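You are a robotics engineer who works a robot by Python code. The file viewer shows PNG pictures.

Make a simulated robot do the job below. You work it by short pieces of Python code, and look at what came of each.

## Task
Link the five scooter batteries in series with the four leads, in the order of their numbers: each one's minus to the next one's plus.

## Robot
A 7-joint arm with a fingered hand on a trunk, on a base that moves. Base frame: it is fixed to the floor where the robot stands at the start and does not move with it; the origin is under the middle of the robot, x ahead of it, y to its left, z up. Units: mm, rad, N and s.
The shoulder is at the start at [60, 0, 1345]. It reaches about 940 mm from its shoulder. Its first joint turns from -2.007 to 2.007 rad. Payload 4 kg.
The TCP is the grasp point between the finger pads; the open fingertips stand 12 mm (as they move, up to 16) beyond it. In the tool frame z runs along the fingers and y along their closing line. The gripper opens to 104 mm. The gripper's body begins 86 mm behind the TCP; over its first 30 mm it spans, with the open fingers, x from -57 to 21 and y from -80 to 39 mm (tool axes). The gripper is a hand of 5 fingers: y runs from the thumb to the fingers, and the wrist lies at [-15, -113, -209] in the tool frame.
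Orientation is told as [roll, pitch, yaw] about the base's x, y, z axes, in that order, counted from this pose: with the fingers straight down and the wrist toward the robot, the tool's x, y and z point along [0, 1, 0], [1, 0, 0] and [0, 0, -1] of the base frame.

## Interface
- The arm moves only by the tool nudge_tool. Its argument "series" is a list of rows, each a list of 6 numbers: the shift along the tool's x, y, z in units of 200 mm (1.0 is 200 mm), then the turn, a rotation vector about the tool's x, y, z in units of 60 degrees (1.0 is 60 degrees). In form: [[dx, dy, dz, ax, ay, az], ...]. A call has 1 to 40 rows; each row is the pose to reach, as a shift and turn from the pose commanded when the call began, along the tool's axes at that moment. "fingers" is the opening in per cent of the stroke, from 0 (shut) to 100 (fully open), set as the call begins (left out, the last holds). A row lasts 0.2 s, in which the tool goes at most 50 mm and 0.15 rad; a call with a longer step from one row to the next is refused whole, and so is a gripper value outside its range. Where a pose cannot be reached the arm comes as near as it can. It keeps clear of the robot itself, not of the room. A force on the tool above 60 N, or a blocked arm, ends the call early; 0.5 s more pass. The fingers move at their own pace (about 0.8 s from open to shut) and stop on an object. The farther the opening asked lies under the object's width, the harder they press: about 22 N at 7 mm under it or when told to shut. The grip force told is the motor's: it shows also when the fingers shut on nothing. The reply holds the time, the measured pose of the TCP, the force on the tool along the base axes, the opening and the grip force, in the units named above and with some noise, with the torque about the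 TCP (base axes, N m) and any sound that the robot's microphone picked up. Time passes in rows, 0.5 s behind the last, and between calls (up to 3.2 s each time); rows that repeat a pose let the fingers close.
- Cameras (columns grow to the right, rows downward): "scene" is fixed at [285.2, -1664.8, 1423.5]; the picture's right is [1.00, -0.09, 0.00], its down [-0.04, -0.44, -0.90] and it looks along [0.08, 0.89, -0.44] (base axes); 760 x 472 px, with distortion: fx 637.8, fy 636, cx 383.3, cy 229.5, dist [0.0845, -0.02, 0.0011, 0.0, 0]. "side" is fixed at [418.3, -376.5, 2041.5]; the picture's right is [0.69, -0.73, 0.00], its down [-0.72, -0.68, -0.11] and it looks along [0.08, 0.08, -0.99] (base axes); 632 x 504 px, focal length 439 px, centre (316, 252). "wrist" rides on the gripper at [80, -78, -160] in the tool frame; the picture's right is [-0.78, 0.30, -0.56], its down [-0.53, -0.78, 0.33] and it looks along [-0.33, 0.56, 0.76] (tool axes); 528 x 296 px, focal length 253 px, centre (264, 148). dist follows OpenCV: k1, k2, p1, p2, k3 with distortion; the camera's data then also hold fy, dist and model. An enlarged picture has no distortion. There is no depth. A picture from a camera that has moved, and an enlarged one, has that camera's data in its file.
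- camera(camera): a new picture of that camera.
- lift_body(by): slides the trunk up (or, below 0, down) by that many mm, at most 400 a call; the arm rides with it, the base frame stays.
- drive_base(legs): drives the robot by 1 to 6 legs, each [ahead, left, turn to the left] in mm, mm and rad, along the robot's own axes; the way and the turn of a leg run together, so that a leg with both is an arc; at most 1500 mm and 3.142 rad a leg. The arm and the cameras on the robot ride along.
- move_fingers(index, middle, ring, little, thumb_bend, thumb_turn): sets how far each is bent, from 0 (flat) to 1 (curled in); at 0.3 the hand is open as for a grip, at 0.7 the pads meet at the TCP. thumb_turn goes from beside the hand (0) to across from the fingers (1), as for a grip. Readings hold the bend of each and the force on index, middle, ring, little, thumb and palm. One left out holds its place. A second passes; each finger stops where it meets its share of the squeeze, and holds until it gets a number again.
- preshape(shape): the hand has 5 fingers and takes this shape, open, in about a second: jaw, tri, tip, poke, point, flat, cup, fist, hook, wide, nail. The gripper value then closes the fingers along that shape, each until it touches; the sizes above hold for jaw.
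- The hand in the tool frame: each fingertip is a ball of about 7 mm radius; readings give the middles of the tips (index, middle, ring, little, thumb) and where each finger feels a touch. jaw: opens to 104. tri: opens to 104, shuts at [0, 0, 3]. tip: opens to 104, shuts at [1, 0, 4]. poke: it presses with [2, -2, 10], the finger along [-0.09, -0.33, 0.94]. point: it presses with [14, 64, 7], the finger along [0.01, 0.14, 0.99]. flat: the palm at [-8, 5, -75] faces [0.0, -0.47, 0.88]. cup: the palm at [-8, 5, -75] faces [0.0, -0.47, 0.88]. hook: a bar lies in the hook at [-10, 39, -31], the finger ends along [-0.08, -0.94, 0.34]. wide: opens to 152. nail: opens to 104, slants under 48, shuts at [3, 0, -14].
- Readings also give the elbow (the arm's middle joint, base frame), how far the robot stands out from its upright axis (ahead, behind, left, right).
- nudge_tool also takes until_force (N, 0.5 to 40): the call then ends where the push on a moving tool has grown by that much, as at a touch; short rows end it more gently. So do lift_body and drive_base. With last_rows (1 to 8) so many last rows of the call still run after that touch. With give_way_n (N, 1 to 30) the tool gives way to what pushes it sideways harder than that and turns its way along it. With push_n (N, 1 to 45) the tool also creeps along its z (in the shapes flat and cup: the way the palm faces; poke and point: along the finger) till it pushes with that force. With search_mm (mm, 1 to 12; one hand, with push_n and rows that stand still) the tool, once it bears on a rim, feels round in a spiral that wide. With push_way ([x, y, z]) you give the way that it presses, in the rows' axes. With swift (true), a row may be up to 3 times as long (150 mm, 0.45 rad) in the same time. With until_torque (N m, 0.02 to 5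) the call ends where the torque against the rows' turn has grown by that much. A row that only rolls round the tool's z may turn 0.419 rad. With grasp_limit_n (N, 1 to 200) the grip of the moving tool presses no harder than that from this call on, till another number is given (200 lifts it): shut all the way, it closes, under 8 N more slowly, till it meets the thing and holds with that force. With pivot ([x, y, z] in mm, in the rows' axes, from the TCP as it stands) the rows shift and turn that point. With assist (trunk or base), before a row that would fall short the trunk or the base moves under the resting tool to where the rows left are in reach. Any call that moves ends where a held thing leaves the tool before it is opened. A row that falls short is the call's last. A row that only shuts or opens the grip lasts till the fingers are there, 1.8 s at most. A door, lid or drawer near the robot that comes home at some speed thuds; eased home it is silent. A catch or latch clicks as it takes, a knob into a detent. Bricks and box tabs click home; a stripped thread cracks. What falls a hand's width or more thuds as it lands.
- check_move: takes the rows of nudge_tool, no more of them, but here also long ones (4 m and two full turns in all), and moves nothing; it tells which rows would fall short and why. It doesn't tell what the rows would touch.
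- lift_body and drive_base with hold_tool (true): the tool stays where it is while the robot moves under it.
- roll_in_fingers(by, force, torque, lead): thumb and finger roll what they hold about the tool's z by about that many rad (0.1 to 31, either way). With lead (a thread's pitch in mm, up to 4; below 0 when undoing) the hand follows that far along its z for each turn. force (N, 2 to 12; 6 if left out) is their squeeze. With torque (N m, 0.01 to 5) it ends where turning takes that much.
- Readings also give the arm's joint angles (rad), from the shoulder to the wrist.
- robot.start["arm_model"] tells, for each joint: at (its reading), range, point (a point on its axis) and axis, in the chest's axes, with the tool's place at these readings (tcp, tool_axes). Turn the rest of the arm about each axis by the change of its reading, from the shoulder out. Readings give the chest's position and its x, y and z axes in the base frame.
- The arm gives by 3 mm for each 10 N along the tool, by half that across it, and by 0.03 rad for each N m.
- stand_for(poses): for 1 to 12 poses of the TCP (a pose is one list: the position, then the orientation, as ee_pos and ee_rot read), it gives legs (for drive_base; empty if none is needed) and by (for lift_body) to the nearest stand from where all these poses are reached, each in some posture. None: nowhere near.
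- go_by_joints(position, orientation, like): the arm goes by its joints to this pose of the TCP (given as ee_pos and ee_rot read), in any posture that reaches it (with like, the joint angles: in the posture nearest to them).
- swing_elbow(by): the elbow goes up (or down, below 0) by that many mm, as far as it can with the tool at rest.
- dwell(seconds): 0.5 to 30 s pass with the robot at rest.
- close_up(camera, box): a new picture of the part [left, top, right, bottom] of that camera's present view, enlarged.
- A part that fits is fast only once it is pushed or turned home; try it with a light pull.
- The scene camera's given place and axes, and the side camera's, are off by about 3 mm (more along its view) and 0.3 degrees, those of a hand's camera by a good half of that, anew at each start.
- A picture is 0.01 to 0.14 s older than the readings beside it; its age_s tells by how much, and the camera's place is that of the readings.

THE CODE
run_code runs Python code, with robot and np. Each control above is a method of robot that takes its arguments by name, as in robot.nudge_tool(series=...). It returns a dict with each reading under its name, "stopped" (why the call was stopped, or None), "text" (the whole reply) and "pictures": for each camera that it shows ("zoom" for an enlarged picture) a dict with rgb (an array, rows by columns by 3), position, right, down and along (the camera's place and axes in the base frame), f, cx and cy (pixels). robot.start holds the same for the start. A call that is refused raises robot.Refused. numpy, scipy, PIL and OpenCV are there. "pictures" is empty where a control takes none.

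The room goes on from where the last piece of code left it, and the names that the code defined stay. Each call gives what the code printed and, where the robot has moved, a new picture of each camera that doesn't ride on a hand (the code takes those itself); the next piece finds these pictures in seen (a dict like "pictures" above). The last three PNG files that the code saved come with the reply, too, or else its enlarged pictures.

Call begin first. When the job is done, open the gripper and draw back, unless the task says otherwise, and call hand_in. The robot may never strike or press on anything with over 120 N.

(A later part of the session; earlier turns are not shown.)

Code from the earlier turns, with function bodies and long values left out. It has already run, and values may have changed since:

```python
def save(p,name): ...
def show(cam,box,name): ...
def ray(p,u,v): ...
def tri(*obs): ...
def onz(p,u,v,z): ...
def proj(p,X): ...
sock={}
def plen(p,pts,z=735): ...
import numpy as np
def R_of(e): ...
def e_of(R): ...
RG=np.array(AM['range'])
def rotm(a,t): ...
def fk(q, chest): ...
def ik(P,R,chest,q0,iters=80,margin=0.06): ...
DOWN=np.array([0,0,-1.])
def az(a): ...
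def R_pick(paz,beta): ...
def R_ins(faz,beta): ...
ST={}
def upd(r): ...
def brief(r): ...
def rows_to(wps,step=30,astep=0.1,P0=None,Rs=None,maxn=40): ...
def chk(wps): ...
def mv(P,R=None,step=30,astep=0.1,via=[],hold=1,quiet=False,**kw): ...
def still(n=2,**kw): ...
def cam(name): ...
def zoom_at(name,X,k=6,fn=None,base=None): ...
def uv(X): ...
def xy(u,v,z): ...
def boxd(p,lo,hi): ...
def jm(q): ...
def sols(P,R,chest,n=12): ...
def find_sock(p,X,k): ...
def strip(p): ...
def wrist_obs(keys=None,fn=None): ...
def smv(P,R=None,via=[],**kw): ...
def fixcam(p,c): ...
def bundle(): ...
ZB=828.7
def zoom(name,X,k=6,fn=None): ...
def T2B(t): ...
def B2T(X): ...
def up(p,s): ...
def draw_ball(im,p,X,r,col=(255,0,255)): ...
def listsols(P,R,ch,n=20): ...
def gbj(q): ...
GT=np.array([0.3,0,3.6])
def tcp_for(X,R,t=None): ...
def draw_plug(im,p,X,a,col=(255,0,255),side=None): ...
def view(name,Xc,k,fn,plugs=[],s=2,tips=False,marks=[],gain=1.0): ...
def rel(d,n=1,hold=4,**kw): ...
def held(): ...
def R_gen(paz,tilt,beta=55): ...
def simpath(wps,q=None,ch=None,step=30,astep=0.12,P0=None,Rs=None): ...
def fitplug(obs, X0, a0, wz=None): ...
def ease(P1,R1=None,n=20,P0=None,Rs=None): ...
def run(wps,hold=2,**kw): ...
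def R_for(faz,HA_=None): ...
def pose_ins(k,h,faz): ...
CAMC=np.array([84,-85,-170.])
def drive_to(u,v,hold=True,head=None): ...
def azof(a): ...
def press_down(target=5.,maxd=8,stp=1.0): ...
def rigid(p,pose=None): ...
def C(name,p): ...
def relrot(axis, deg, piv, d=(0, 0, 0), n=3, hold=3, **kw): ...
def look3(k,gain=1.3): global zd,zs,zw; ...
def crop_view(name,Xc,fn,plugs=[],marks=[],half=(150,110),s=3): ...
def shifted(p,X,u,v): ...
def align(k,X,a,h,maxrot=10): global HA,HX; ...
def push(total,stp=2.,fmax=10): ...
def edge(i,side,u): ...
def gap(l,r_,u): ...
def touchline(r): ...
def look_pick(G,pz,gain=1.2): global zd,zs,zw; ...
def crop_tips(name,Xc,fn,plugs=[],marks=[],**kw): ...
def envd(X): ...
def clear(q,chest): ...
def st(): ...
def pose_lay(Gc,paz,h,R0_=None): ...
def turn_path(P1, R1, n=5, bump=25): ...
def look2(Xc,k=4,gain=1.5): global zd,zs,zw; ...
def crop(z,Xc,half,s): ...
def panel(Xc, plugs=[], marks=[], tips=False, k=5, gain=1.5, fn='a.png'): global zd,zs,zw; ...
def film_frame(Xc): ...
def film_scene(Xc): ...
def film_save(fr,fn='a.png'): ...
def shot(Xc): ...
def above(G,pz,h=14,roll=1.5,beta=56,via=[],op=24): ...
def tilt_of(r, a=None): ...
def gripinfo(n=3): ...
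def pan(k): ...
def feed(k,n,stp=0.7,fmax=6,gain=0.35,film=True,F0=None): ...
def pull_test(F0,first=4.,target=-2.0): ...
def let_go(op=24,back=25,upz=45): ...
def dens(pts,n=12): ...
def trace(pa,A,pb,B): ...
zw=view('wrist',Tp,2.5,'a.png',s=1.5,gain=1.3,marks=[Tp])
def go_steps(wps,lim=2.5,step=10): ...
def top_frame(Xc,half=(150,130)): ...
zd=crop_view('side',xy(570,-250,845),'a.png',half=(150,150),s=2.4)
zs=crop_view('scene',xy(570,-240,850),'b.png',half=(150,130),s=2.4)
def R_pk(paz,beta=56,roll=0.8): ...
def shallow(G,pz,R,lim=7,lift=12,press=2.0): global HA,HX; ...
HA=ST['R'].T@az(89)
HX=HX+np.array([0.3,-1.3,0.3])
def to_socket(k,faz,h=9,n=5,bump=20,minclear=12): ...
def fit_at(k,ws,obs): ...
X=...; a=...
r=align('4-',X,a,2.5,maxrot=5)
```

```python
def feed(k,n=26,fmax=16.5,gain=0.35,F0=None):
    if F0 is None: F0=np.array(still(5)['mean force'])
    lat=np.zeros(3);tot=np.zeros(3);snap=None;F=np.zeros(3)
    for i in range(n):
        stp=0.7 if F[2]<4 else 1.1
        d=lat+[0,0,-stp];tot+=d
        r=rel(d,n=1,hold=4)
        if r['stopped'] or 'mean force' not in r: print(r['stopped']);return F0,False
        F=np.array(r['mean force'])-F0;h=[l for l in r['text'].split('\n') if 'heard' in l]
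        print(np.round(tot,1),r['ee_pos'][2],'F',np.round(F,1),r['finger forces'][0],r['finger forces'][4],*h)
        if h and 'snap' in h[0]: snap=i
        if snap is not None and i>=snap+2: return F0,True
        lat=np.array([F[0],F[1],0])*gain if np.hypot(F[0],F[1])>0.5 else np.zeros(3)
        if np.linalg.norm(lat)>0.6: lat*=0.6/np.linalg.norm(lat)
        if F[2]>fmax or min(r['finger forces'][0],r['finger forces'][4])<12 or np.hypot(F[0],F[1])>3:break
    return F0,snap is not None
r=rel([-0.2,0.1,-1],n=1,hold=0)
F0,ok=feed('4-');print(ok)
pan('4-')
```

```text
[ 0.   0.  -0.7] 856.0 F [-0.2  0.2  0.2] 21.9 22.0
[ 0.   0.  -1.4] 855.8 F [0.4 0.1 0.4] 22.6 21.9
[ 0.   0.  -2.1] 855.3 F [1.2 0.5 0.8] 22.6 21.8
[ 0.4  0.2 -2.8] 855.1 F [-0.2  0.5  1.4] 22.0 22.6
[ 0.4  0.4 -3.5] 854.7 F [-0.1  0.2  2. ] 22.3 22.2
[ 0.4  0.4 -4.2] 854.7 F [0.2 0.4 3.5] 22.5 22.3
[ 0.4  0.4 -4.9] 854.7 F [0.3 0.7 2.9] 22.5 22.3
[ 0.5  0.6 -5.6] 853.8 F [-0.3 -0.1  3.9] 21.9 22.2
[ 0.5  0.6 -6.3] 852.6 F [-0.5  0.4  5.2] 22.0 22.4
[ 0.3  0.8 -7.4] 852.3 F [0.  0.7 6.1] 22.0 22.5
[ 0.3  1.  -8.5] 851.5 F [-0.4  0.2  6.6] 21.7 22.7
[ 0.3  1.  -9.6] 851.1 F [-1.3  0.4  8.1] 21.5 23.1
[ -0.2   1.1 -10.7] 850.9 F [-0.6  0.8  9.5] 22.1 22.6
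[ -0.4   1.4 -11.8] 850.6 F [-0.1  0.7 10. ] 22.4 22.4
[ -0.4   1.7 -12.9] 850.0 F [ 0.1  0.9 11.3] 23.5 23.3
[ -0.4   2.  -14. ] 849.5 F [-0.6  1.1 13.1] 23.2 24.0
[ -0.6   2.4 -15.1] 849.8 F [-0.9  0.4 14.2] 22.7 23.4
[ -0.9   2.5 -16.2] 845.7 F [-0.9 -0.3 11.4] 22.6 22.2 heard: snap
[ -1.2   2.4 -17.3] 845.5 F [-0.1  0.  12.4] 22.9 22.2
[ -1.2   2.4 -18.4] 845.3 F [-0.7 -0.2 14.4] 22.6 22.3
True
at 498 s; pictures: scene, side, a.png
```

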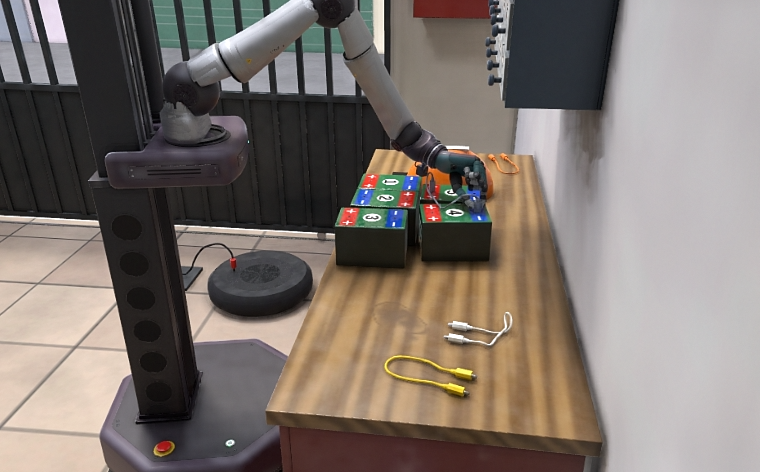

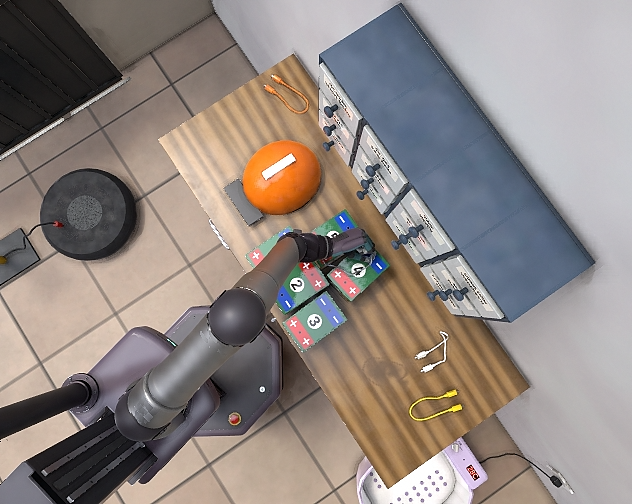

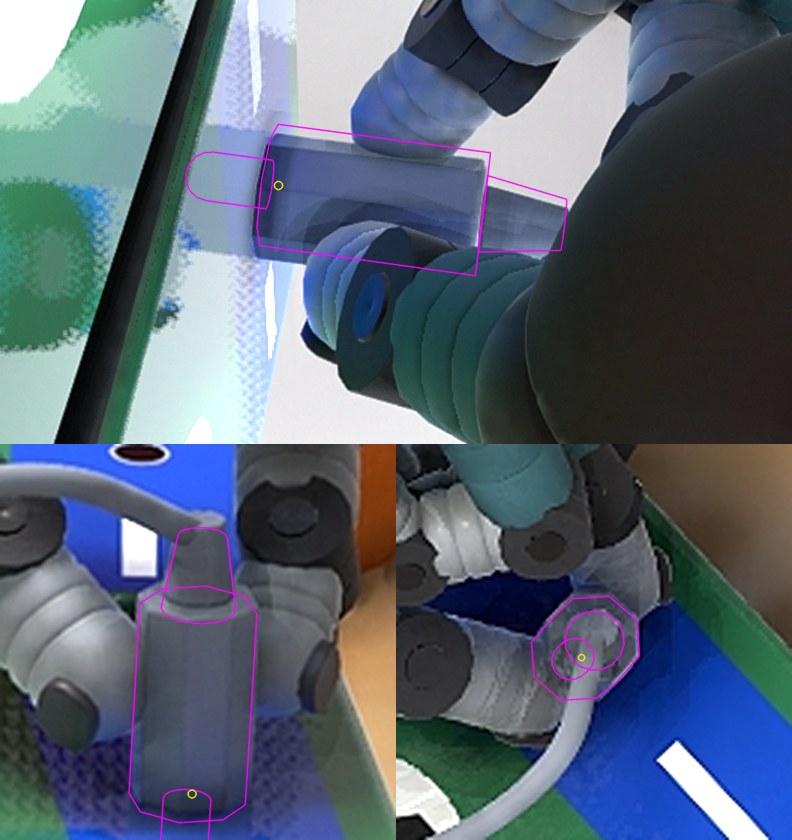

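```python
import inspect
pull_test(F0)
r=still(4,fingers=24)
h=-ST['R'][:,2].copy();h[2]=0;h/=np.linalg.norm(h)
r=rel(h*6+[0,0,14],n=3,hold=0);brief(r)
r=rel(h*10+[0,0,40],n=4,hold=1);brief(r)
panel(sock['4-']+[-30,30,20],[],[sock['4-']],k=2)
```

```text
pull [ 0.93 -0.37  8.03] []
pull [ 2.42 -1.22  5.25] []
pull [ 2.82 -1.17  3.42] []
pull [ 1.88 -1.29  0.64] []
pull [ 3.5  -1.68 -1.62] []
pull [ 2.95 -0.96 -2.21] []
pos [605.4, -391.5, 862.2] rot [-0.962, -0.16, 0.039] F [-0.6, 0.0, -0.4] gap 25.8 ff 0.0 stop None
pos [603.1, -382.1, 901.9] rot [-0.962, -0.161, 0.041] F [0.8, -1.0, -0.6] gap 25.8 ff 0.0 stop None
at 510 s; pictures: scene, side, a.png
```

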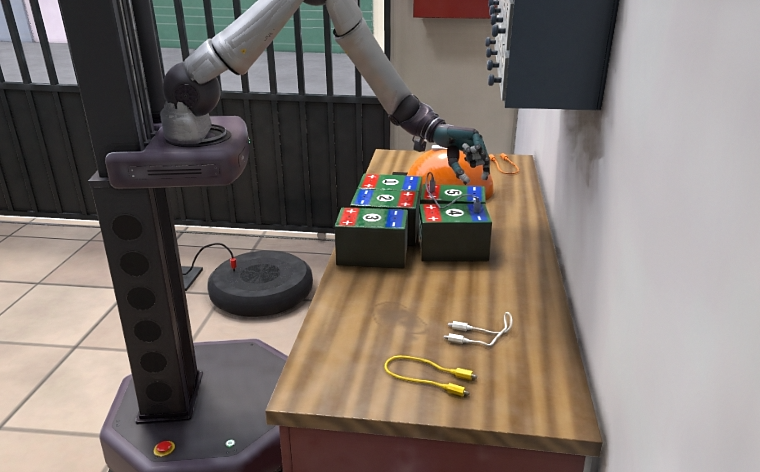

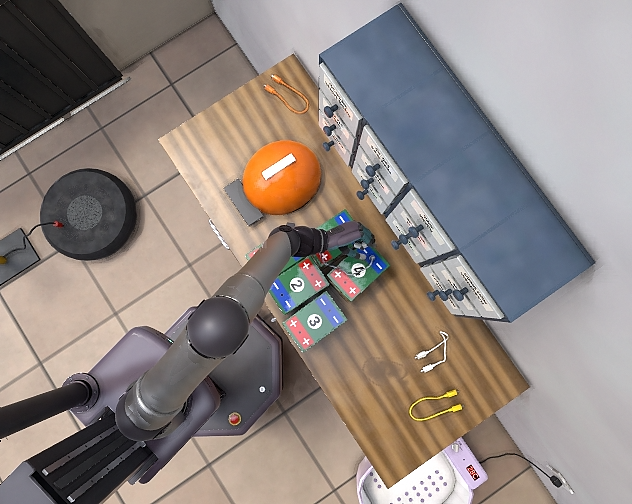

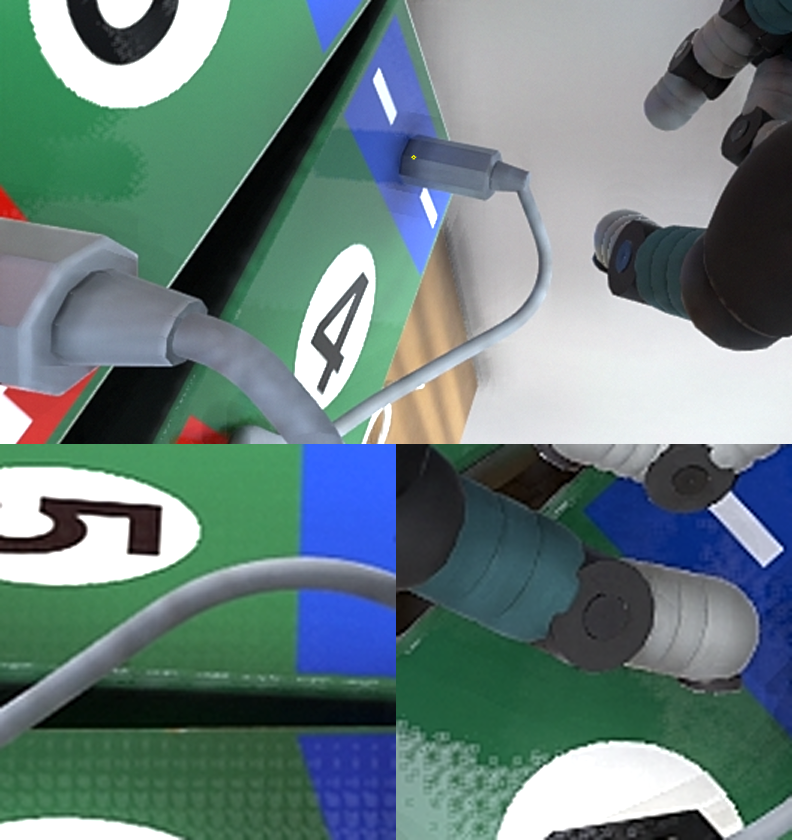

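```python
r=rel([-20,0,70],n=4,hold=1);brief(r)
print(GT,CAMC)
```

```text
pos [583.9, -381.4, 972.4] rot [-0.962, -0.161, 0.041] F [0.3, 0.9, 0.3] gap 25.8 ff 0.1 stop None
[0.3 0.  3.6] [  84.  -85. -170.]
at 511 s; pictures: scene, side
```

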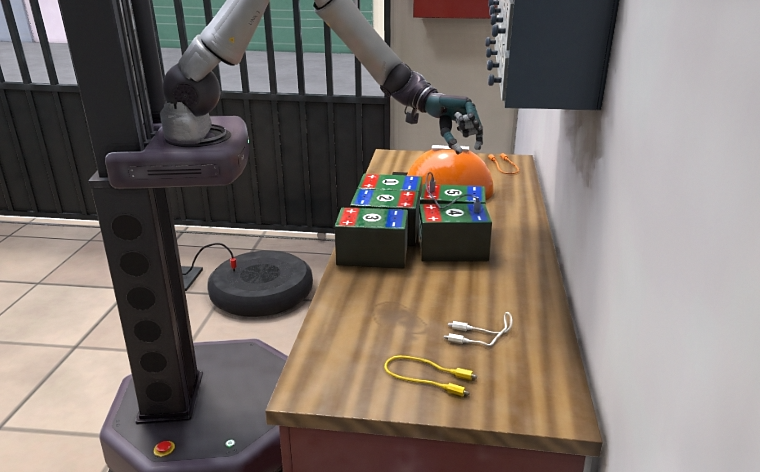

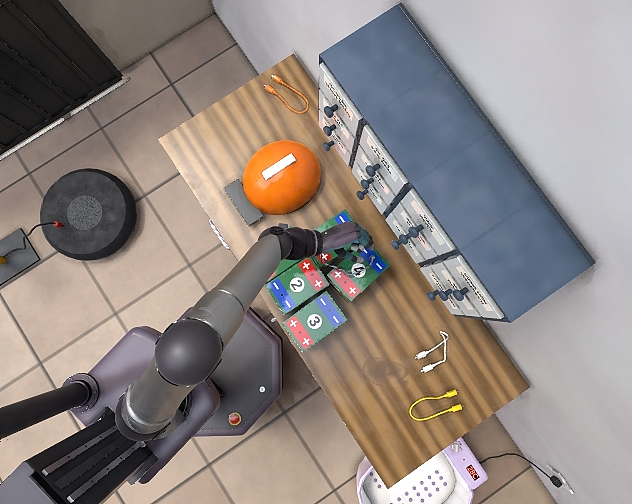

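```python
zs1=view('scene',xy(560,-240,ZB),4.5,'a.png',s=1.3,marks=[sock[k] for k in sock],gain=1.3)
zd1=view('side',np.array([520,-790,737.]),4,'b.png',s=1.5)
zs2=view('scene',np.array([530,-780,737.]),4,'c.png',s=1.3)
```

```text
at 511 s; pictures: a.png, b.png, c.png
```

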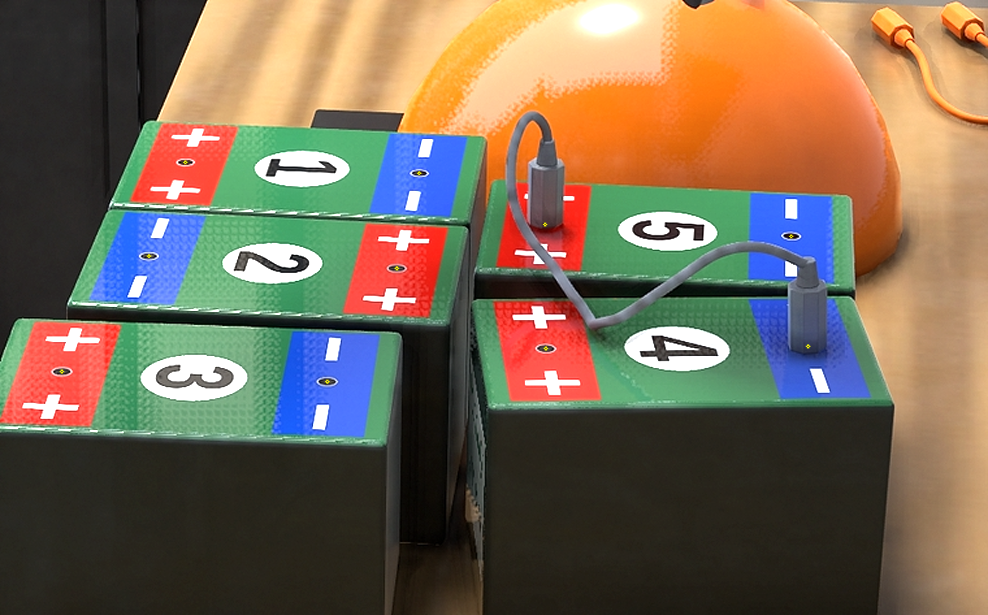

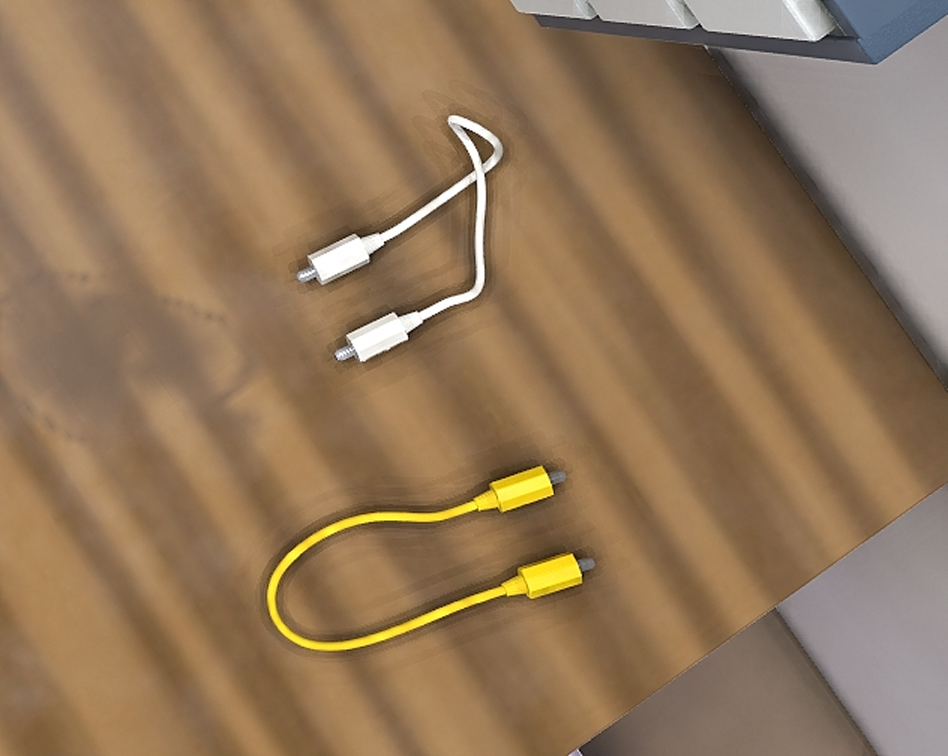

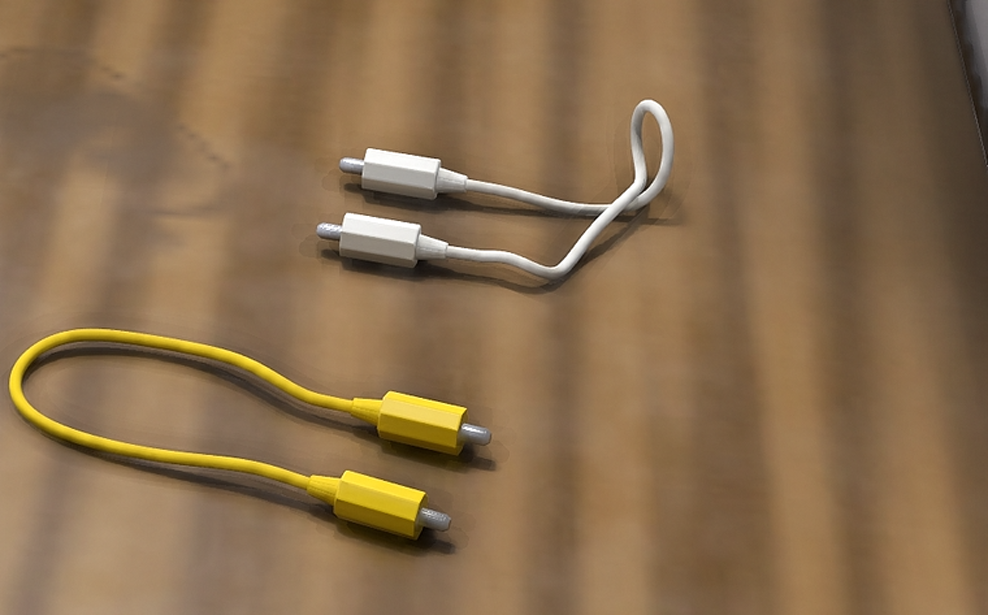

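```python
PL={}
for k,(dt,dc,st_,sc),X0,a0 in [('w1',((299,277),(382,239),(341,164),(466,184)),(518,-705),157),('w2',((337,356),(419,316),(318,230),(446,250)),(503,-743),157),('y1',((564,475),(478,506),(490,437),(354,407)),(496,-841),-29),('y2',((594,562),(506,590),(450,522),(309,484)),(476,-877),-31)]:
    X,a=fitplug([(zd1,*dt,22.5),(zd1,*dc,-22),(zs2,*st_,22.5),(zs2,*sc,-22)],np.r_[X0,737.],az(a0))
    PL[k]=(X,a);print(k,X,azof(a),a[2],uv(X))
def chest_at(u,v,z):
    c=ST['chest'].copy();b=xy(u,v,0);c[0]=b[0]+1.4;c[1]=b[1]-1.5;c[2]=z;return c
for v in (-280,-450,-600):
  for cz in (950,1083):
    ch=chest_at(0,v,cz)
    for k in PL:
        X,a=PL[k];R=R_pk(azof(a));P=tcp_for(X,R)
        S=sols(P,R,ch,6)
        print(v,cz,k,[(np.round(q,1).tolist(),round(clear(q,ch))) for q in S[:1]],len(S))
print(RG)
```

```text
res [-0.1  0.1  0.  -0.   0.2 -0.  -0.1 -0. ]
w1 [ 513.89 -703.49  738.18] 157.66244380954325 -0.012132722456036733 [ 654.21 -575.09  738.18]
res [-0.2  0.1  0.1 -0.   0.  -0.   0.1  0. ]
w2 [ 498.89 -741.26  738.09] 158.86186286384205 -0.008401440437347902 [ 647.76 -615.21  738.09]
res [ 0.5 -0.3 -0.1 -0.  -0.2  0.1 -0.3 -0. ]
y1 [ 491.94 -838.71  738.93] -26.882141634265107 0.025356762571429447 [ 662.14 -711.83  738.93]
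res [ 0.1 -0.1 -0.1  0.2 -0.4 -0.   0.4  0. ]
y2 [ 471.54 -875.06  738.66] -29.078267529561696 0.010191858924251744 [ 650.11 -751.73  738.66]
-280 950 w1 [] 0
-280 950 w2 [] 0
-280 950 y1 [([0.9, 1.1, 0.3, 1.1, 1.7, -0.6, -0.6], 60)] 5
-280 950 y2 [([1.0, 1.1, 0.3, 1.1, 1.7, -0.6, -0.7], 60)] 4
-280 1083 w1 [] 0
-280 1083 w2 [] 0
-280 1083 y1 [([0.9, 1.4, 0.3, 1.0, 1.4, -0.6, -0.4], 60)] 6
-280 1083 y2 [([1.0, 1.4, 0.3, 0.9, 1.5, -0.6, -0.5], 60)] 3
-450 950 w1 [] 0
-450 950 w2 [] 0
-450 950 y1 [([0.7, 1.0, 0.3, 1.5, 1.6, -0.8, -0.3], 60)] 4
-450 950 y2 [([0.8, 1.0, 0.3, 1.4, 1.6, -0.8, -0.3], 60)] 4
-450 1083 w1 [] 0
-450 1083 w2 [] 0
-450 1083 y1 [([0.7, 1.3, 0.3, 1.3, 1.3, -0.8, -0.0], 60)] 4
-450 1083 y2 [([0.8, 1.3, 0.3, 1.3, 1.3, -0.8, -0.0], 60)] 5
-600 950 w1 [] 0
-600 950 w2 [] 0
-600 950 y1 [([0.5, 0.9, 0.4, 1.5, 1.7, -1.0, -0.1], 60)] 5
-600 950 y2 [([0.5, 0.9, 0.4, 1.6, 1.6, -1.0, -0.1], 60)] 6
-600 1083 w1 [] 0
-600 1083 w2 [] 0
-600 1083 y1 [([0.5, 1.2, 0.4, 1.4, 1.4, -1.0, 0.1], 60)] 5
-600 1083 y2 [([0.5, 1.2, 0.4, 1.4, 1.4, -1.0, 0.1], 60)] 4
[[-1.95  1.95]
 [-0.31  2.71]
 [-2.57  2.57]
 [ 0.03  2.65]
 [-2.86  2.86]
 [-2.01  2.01]
 [-3.    3.  ]]
at 511 s; pictures: none, as the robot has not moved
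```

```python
ch=chest_at(0,-450,1083)
X,a=PL['y1'];pz=azof(a);Rp=R_pk(pz);Pp=tcp_for(X,Rp)
HA=Rp.T@a;HX=GT.copy()
print('now');q=simpath([(xy(560,-400,1000),R_pk(-10))])
d=xy(0,-170,0)
q=simpath([(Pp+[0,0,100],Rp),(Pp,Rp),(Pp+[0,0,200],Rp),(xy(560,-560,1120),R_pk(0)),(xy(468,-150,1120),R_pk(40)),(xy(468,-300,950),R_pk(60))],q=q,ch=ch,P0=xy(560,-570,1000),Rs=R_pk(-10))
for k in ['4+','3-']:
  for faz in (-120,-90,-60,-30,0,30,60):
    P,R=pose_ins(k,-10,faz);qq,ok=ik(P,R,ch,np.array([0.07,1.04,0.19,1.61,0.96,-1.01,-1.58]))
    print(k,faz,ok,qq,round(clear(qq,ch)),uv(P+R@CAMC).round())
print('pick range')
for paz in range(-120,181,20):
    R=R_pk(paz);S=sols(tcp_for(PL['w2'][0],R),R,ch,6);print(paz,[np.round(s,1).tolist() for s in S[:1]],len(S))
```

```text
now
[ 460. -512. 1000.] True [ 0.54  0.35  0.28  2.01  1.71 -0.66 -0.34] cl 95
[ 490. -838.  842.] True [ 0.58  1.    0.15  1.44  1.62 -0.72 -0.18] cl 121
[ 490. -838.  742.] True [ 0.54  1.23  0.09  1.34  1.48 -0.68  0.02] cl 60
[ 490. -838.  942.] True [ 0.63  0.8   0.22  1.46  1.79 -0.78 -0.43] cl 89
[ 425. -668. 1120.] True [ 0.79  0.11  0.48  1.9   2.21 -0.61 -1.05] cl 123
[ 424. -248. 1120.] True [ 0.3   0.14  0.96  1.92  2.08 -0.82 -0.8 ] cl 150
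[ 392. -394.  950.] True [ 0.89  0.42  0.93  2.35  0.41 -0.34  0.13] cl 171
4+ -120 True [-0.26  1.24  0.33  1.1   1.77 -1.59 -1.96] 16 [558. -69. 865.]
4+ -90 True [-0.22  1.05  0.33  1.58  1.39 -1.26 -1.84] 16 [ 457. -109.  865.]
4+ -60 True [-0.14  0.92  0.25  1.92  0.78 -1.01 -1.6 ] 16 [ 390. -194.  865.]
4+ -30 True [ 0.09  0.87  0.19  2.07 -0.11 -0.9  -1.34] 16 [ 374. -301.  865.]
4+ 0 True [ 0.38  0.91  0.22  1.94 -1.12 -0.83 -0.99] 28 [ 413. -402.  865.]
4+ 30 True [ 0.42  1.01  0.15  1.6  -1.9  -1.09 -0.59] 50 [ 498. -469.  865.]
4+ 60 True [ 0.35  1.2   0.12  1.13 -2.32 -1.54 -0.47] 51 [ 605. -485.  865.]
3- -120 True [-0.21  1.09  0.37  1.5   1.78 -1.56 -1.72] 16 [ 479. -109.  865.]
3- -90 True [-0.2   0.95  0.37  1.89  1.35 -1.33 -1.62] 16 [ 378. -148.  865.]
3- -60 True [-0.13  0.86  0.27  2.2   0.71 -1.18 -1.44] 50 [ 311. -233.  865.]
3- -30 True [ 0.09  0.84  0.12  2.33 -0.17 -1.13 -1.3 ] 50 [ 295. -340.  865.]
3- 0 True [ 0.36  0.84  0.05  2.18 -1.11 -1.04 -1.11] 51 [ 334. -441.  865.]
3- 30 True [ 0.45  0.92  0.03  1.86 -1.85 -1.17 -0.81] 60 [ 419. -509.  865.]
3- 60 True [ 0.4   1.06  0.03  1.47 -2.3  -1.49 -0.69] 64 [ 526. -525.  865.]
pick range
-120 [] 0
-100 [] 0
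-80 [[0.4, 1.5, 0.5, 0.6, 2.0, -1.6, 0.1]] 5
-60 [[0.5, 1.4, 0.4, 1.0, 1.8, -1.4, 0.1]] 4
-40 [[0.5, 1.3, 0.4, 1.3, 1.6, -1.1, 0.1]] 6
-20 [[0.6, 1.2, 0.3, 1.5, 1.2, -0.9, 0.1]] 6
0 [[0.7, 1.2, 0.4, 1.6, 0.8, -0.7, 0.2]] 5
20 [[1.0, 1.2, 0.5, 1.6, 0.4, -0.5, 0.0]] 2
40 [[1.2, 1.4, 0.7, 1.5, 0.2, -0.2, -0.3]] 4
60 [[1.2, 1.4, 0.7, 1.3, 0.4, 0.2, -0.8]] 3
80 [[1.0, 1.4, 0.4, 1.1, 0.7, 0.7, -1.1]] 5
100 [[0.8, 1.5, 0.2, 0.7, 0.8, 1.2, -1.2]] 4
120 [] 0
140 [] 0
160 [] 0
180 [] 0
at 511 s; pictures: none, as the robot has not moved
```

```python
r=smv(xy(560,-400,1000),R_pk(-10),hold=1)
r=drive_to(0,-450,hold=False)
X,a=PL['y1'];pz=azof(a);G=X.copy();G[2]=738.0
simpath([(Pp+[0,0,60],Rp),(Pp,Rp)])
R=above(G,pz,h=16,roll=0.8,beta=56)
panel(G,[(G,az(pz))],tips=True,k=3.5)
```

```text
pos [458.8, -512.8, 1000.3] rot [0.595, 0.012, -1.745] F [0.1, 0.3, -0.6] gap 25.8 ff 0.1 stop None
pos [423.1, -677.4, 1000.3] rot [0.595, 0.012, -1.745] F [-0.2, 1.0, 0.1] gap 25.8 ff 0.1 stop None
[-100.6, -440.8, -0.004] [ 0.54  0.36  0.28  2.01  1.71 -0.66 -0.33] [69.8, -505.3, 1410.7]
[ 490. -838.  802.] True [ 0.57  1.09  0.13  1.41  1.54 -0.7  -0.09] cl 120
[ 490. -838.  742.] True [ 0.55  1.23  0.1   1.34  1.47 -0.69  0.02] cl 60
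pos [489.5, -838.4, 758.5] rot [0.591, 0.015, -2.038] F [-0.14, 0.09, -0.17] gap 25.8 ff 0.1 stop None
q [ 0.55  1.19  0.11  1.37  1.49 -0.69 -0.  ] chest [ -95.8 -440.  1083.1    0. ] clear 78
Traceback (most recent call last):
  File "code117", line 6, in <module>
    panel(G,[(G,az(pz))],tips=True,k=3.5)
    ~~~~~^^^^^^^^^^^^^^^^^^^^^^^^^^^^^^^^
  File "code64", line 14, in panel
    for X,a in plugs: draw_plug(im,z,np.array(X,float),a,side=ST['R'][:,1] if abs(a[2])>0.7 else None)
                      ~~~~~~~~~^^^^^^^^^^^^^^^^^^^^^^^^^^^^^^^^^^^^^^^^^^^^^^^^^^^^^^^^^^^^^^^^^^^^^^^
  File "code18", line 11, in draw_plug
    L=PL['L']/2;r=PL['W']/2/np.cos(np.pi/8);pr=PL['pd']/2
      ~~^^^^^
KeyError: 'L'
at 522 s; pictures: scene, side, 1014_zoom.png, 1016_zoom.png, 1018_zoom.png
```

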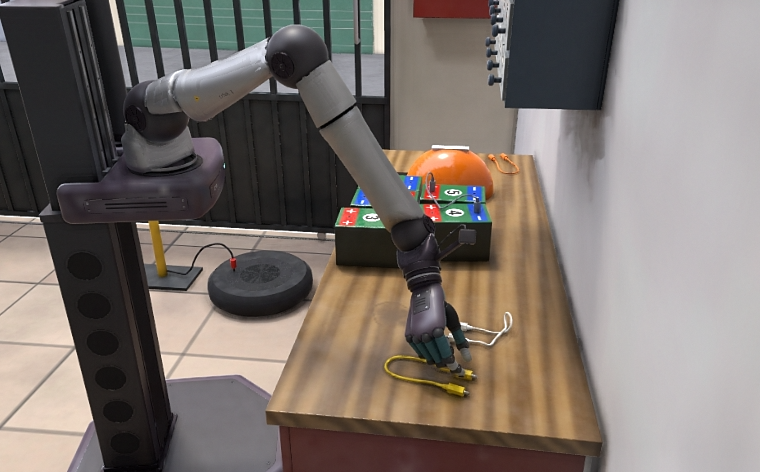

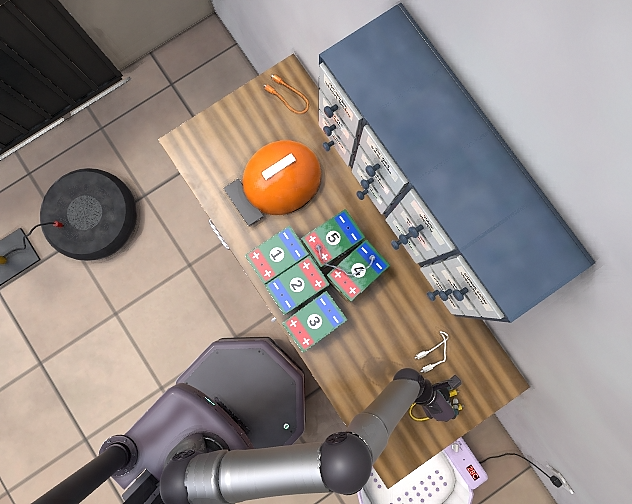

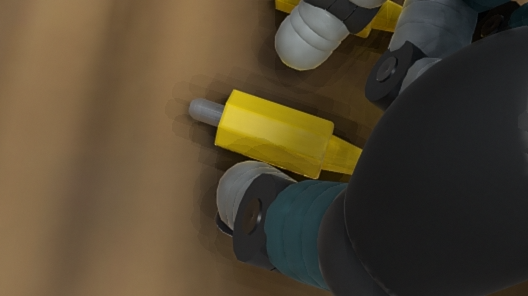

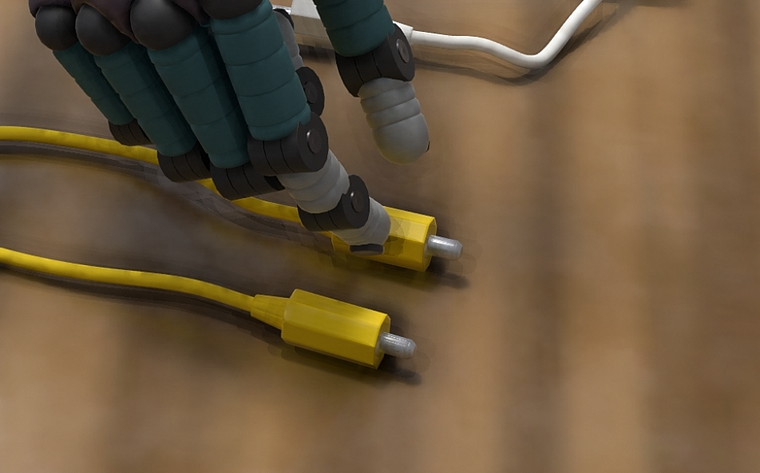

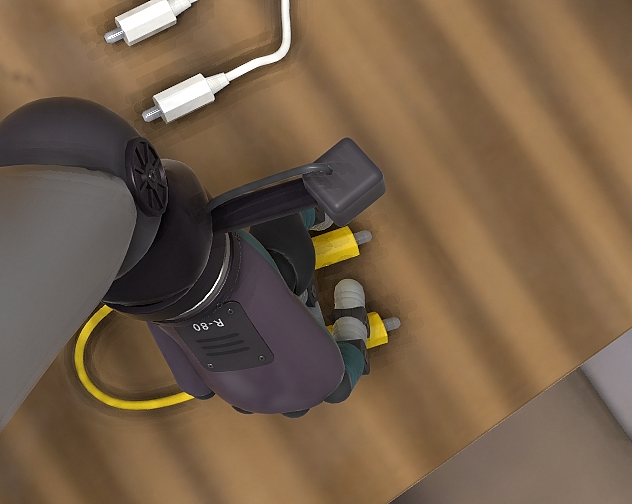

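```python
LD=dict(PL)
PL=dict(L=25.5,W=13.2,pd=5.8,pin=10.,cone=9.5)
panel(G,[(G,az(pz))],tips=True,k=3.5)
```

```text
at 522 s; pictures: a.png
```

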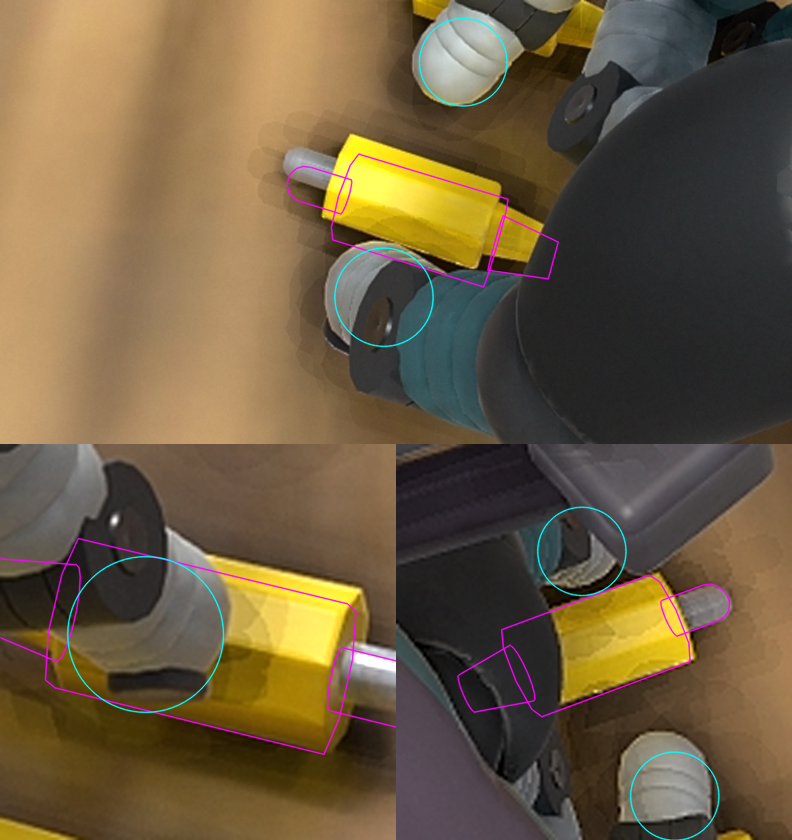

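```python
rt=np.cross(DOWN,az(pz))
G2=G+rt*2.3+az(pz)*0.3
r=smv(tcp_for(G2+[0,0,5],R),R,step=6,hold=2);
r=press_down(1.5,9,1.0)
r=still(7,fingers=0,grasp_limit_n=7);brief(r);print(r['finger forces'],r['touch'],r['fingertips'])
HA=ST['R'].T@az(pz);HX=np.array([0.8,0,3.2])
print(tilt_of(r))
panel(G,[held()],tips=True,k=4.5)
```

```text
pos [489.2, -839.1, 743.4] rot [0.591, 0.015, -2.038] F [0.25, -0.22, 0.08] gap 25.8 ff 0.1 stop None
[489.2, -839.5, 743.4] [-0.01, -0.07, 0.14] [0.0, 0.1, 0.0, 0.1, 0.1, 0.1]
[489.3, -839.1, 741.9] [0.11, 0.24, 0.14] [0.0, 0.0, 0.1, 0.0, 0.5, 0.0]
[488.9, -839.5, 741.4] [-0.23, 0.11, 1.53] [1.4, 0.0, 0.0, 0.0, 0.0, 0.0]
['touch: [[-5.4, 20.3, 10.0], -, -, -, -]'] [-0.4, 19.3, 3.7] [0.2, -19.7, 2.2]
pos [489.6, -838.8, 741.5] rot [0.591, 0.015, -2.038] F [-0.3, -0.23, 2.14] gap 9.0 ff 7.1 stop None
   | touch: [[1.0, 7.3, 5.0], -, -, -, [-0.8, -8.8, 5.4]]
[6.6, 0.0, 0.0, 0.0, 7.7, 0.1] [[1.0, 7.3, 5.0], None, None, None, [-0.8, -8.8, 5.4]] [[1.2, 11.1, 3.8], [-8.2, -1.8, -56.9], [-25.1, -4.4, -63.9], [-37.2, -6.0, -69.7], [0.2, -14.3, 3.3]]
[1.1, 2.3]
at 528 s; pictures: scene, side, a.png
```

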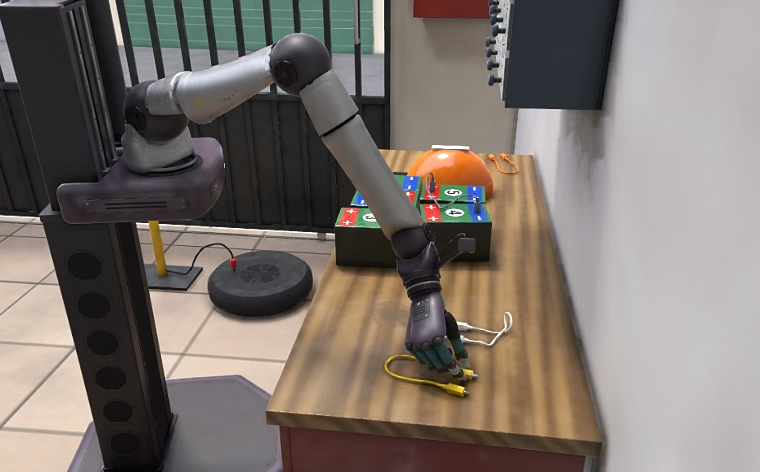

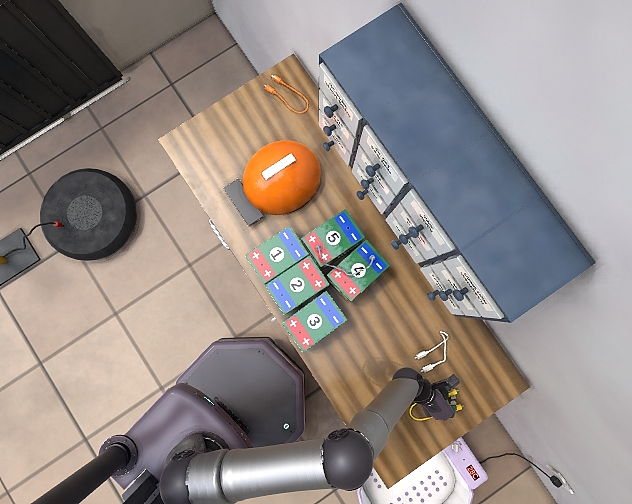

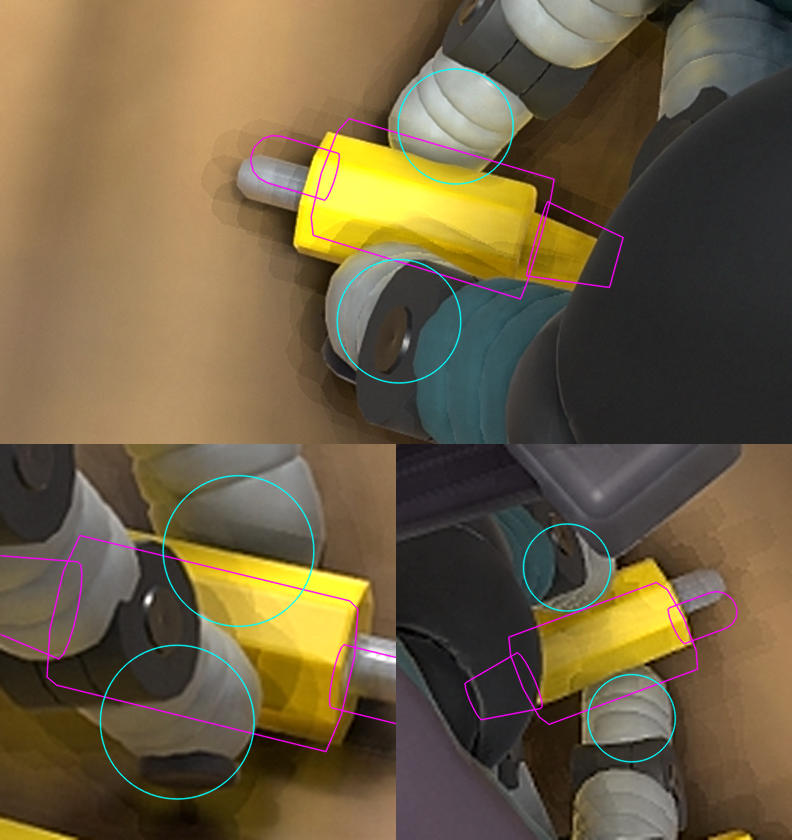

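```python
r=rel([0,0,3],n=2,hold=1);print(r['finger forces'],tilt_of(r))
r=still(3,fingers=0,grasp_limit_n=7);print(r['finger forces'],tilt_of(r),r['finger_gap'])
r=still(5,fingers=0,grasp_limit_n=200);brief(r);print(r['finger forces'],tilt_of(r),r['touch'],r['fingertips'][0],r['fingertips'][4])
r=still(3);print(r['finger forces'],tilt_of(r),r['finger_gap'])
panel(G,[held()],tips=True,k=4.5)
```

```text
[2.9, 0.0, 0.0, 0.1, 3.1, 0.0] [2.4, 0.7]
[3.0, 0.0, 0.1, 0.0, 3.2, 0.0] [1.6, 0.7] 10.2
pos [488.9, -839.0, 745.0] rot [0.591, 0.015, -2.038] F [0.01, 0.34, -0.05] gap 10.2 ff 10.2 stop None
   | touch: [[-0.4, 6.7, 4.9], -, -, -, [0.1, -8.1, 2.9]]
[8.7, 0.0, 0.0, 0.0, 8.8, 0.1] [1.1, -0.1] [[-0.4, 6.7, 4.9], None, None, None, [0.1, -8.1, 2.9]] [1.1, 11.1, 4.6] [0.5, -12.4, 3.3]
[8.7, 0.0, 0.0, 0.0, 8.8, 0.0] [0.1, 0.8] 10.2
at 532 s; pictures: scene, side, a.png
```

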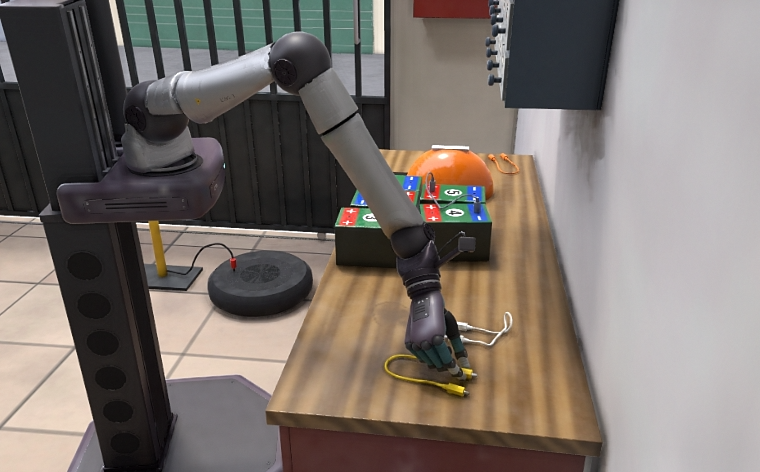

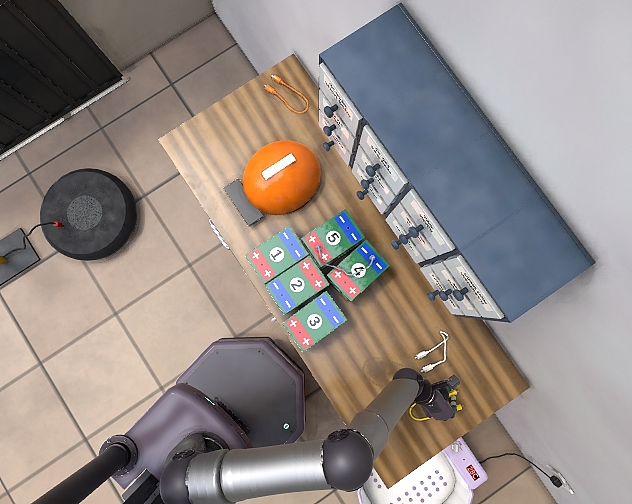

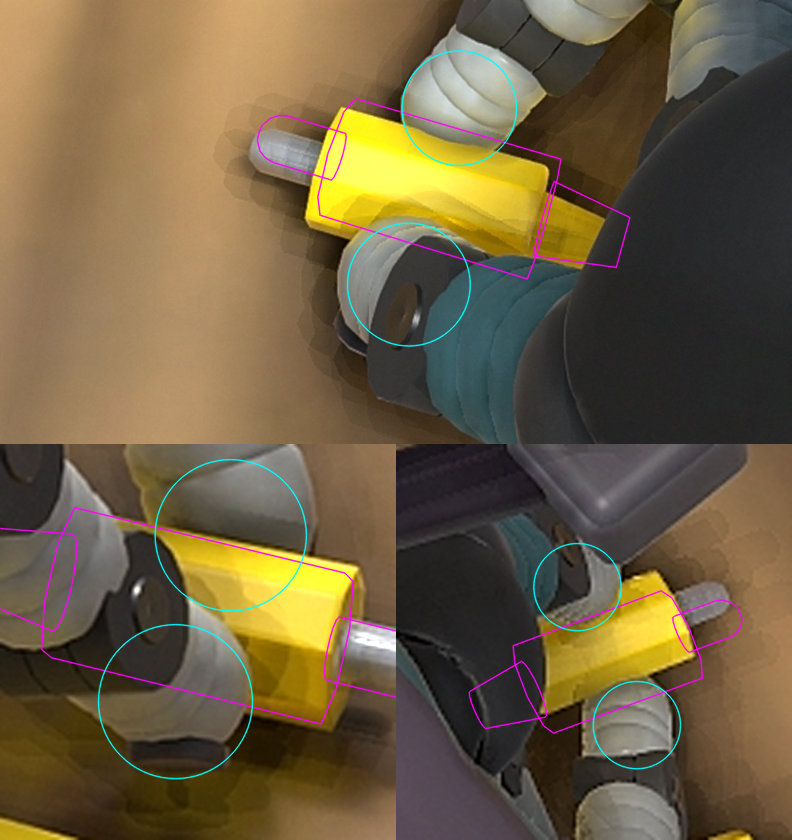

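```python
def rep(tag,r):
    print(tag,r['ee_pos'][2],'F',r.get('mean force'),'ff',r['finger forces'][0],r['finger forces'][4],'gap',r['finger_gap'],'tips',r['fingertips'][0],r['fingertips'][4],'out',tilt_of(r))
r=still(3,fingers=0,grasp_limit_n=200);rep('again',r)
for i in range(4):
    r=rel([0,0,-0.8],hold=3);rep('down',r)
    if r['mean force'][2]>1.0:break
r=still(5,fingers=0,grasp_limit_n=200);rep('sq',r)
r=still(5,fingers=0,grasp_limit_n=200);rep('sq',r)
```

```text
again 744.9 F [0.03, 0.27, -0.27] ff 8.7 8.8 gap 10.2 tips [1.1, 11.1, 4.6] [0.5, -12.4, 3.3] out [1.5, -0.3]
down 744.0 F [-0.28, -0.19, -0.38] ff 8.7 8.8 gap 10.2 tips [1.1, 11.1, 4.6] [0.5, -12.4, 3.3] out [1.4, 0.8]
down 742.9 F [0.33, -0.05, -0.02] ff 8.7 9.0 gap 10.2 tips [1.1, 11.1, 4.6] [0.5, -12.4, 3.3] out [1.6, -0.4]
down 743.0 F [-0.28, 0.02, -0.29] ff 8.7 8.8 gap 10.2 tips [1.1, 11.1, 4.6] [0.5, -12.4, 3.3] out [1.1, -0.1]
down 742.6 F [0.39, 0.43, 1.88] ff 9.3 9.4 gap 10.2 tips [1.1, 11.1, 4.6] [0.5, -12.4, 3.3] out [0.9, -0.2]
sq 742.8 F [0.47, -0.05, 1.89] ff 10.3 9.9 gap 9.9 tips [1.1, 11.1, 4.6] [0.0, -13.4, 2.6] out [0.4, 0.0]
sq 742.8 F [0.19, 0.05, 2.37] ff 20.7 20.8 gap 8.1 tips [1.1, 11.1, 4.6] [0.1, -12.3, 2.9] out [-0.3, 0.2]
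at 539 s; pictures: scene, side
```

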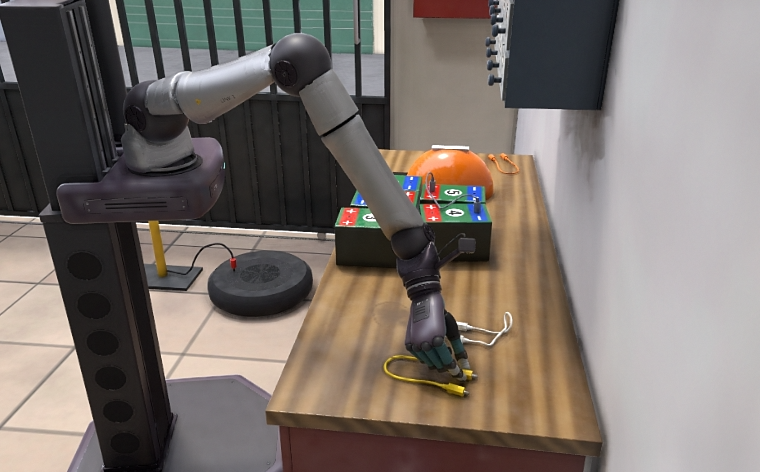

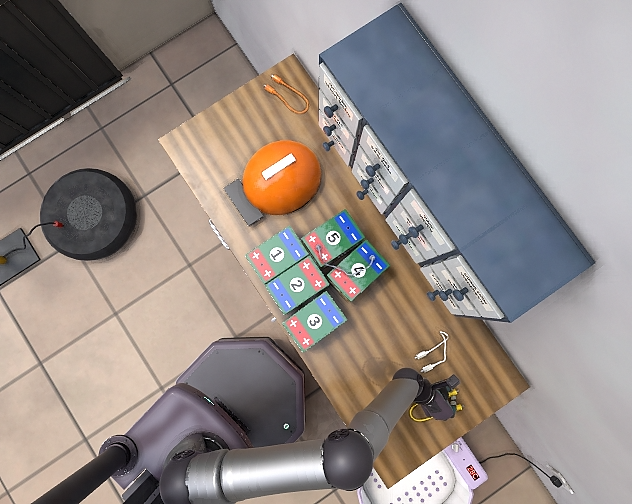

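```python
r=still(3);rep('hold',r)
for i in range(4):
    r=rel([0,0,1.0],hold=3);rep('up',r)
r=still(5);rep('hold',r)
panel(G,[held()],tips=True,k=4.5)
```

```text
hold 742.8 F [-0.58, 0.21, 3.22] ff 20.9 21.2 gap 8.1 tips [1.1, 11.1, 4.6] [0.1, -12.3, 2.9] out [-0.2, -0.1]
up 742.2 F [-0.39, -0.16, 0.94] ff 9.0 8.8 gap 8.6 tips [1.1, 11.1, 4.6] [-0.2, -13.3, 2.4] out [0.2, 1.2]
up 742.2 F [-0.06, -0.03, -0.19] ff 8.7 8.8 gap 8.7 tips [1.1, 11.1, 4.6] [-0.2, -13.3, 2.4] out [0.6, 1.5]
up 743.8 F [0.05, -0.31, -0.16] ff 8.6 8.8 gap 8.7 tips [1.1, 11.1, 4.6] [-0.2, -13.3, 2.4] out [-0.4, 1.1]
up 744.6 F [-0.07, -0.06, -0.3] ff 8.7 8.7 gap 8.7 tips [1.1, 11.1, 4.6] [-0.2, -13.3, 2.4] out [0.6, 0.6]
hold 744.5 F [-0.03, 0.2, -0.1] ff 8.6 8.8 gap 8.7 tips [1.1, 11.1, 4.6] [-0.2, -13.3, 2.4] out [0.9, 1.2]
at 545 s; pictures: scene, side, a.png
```

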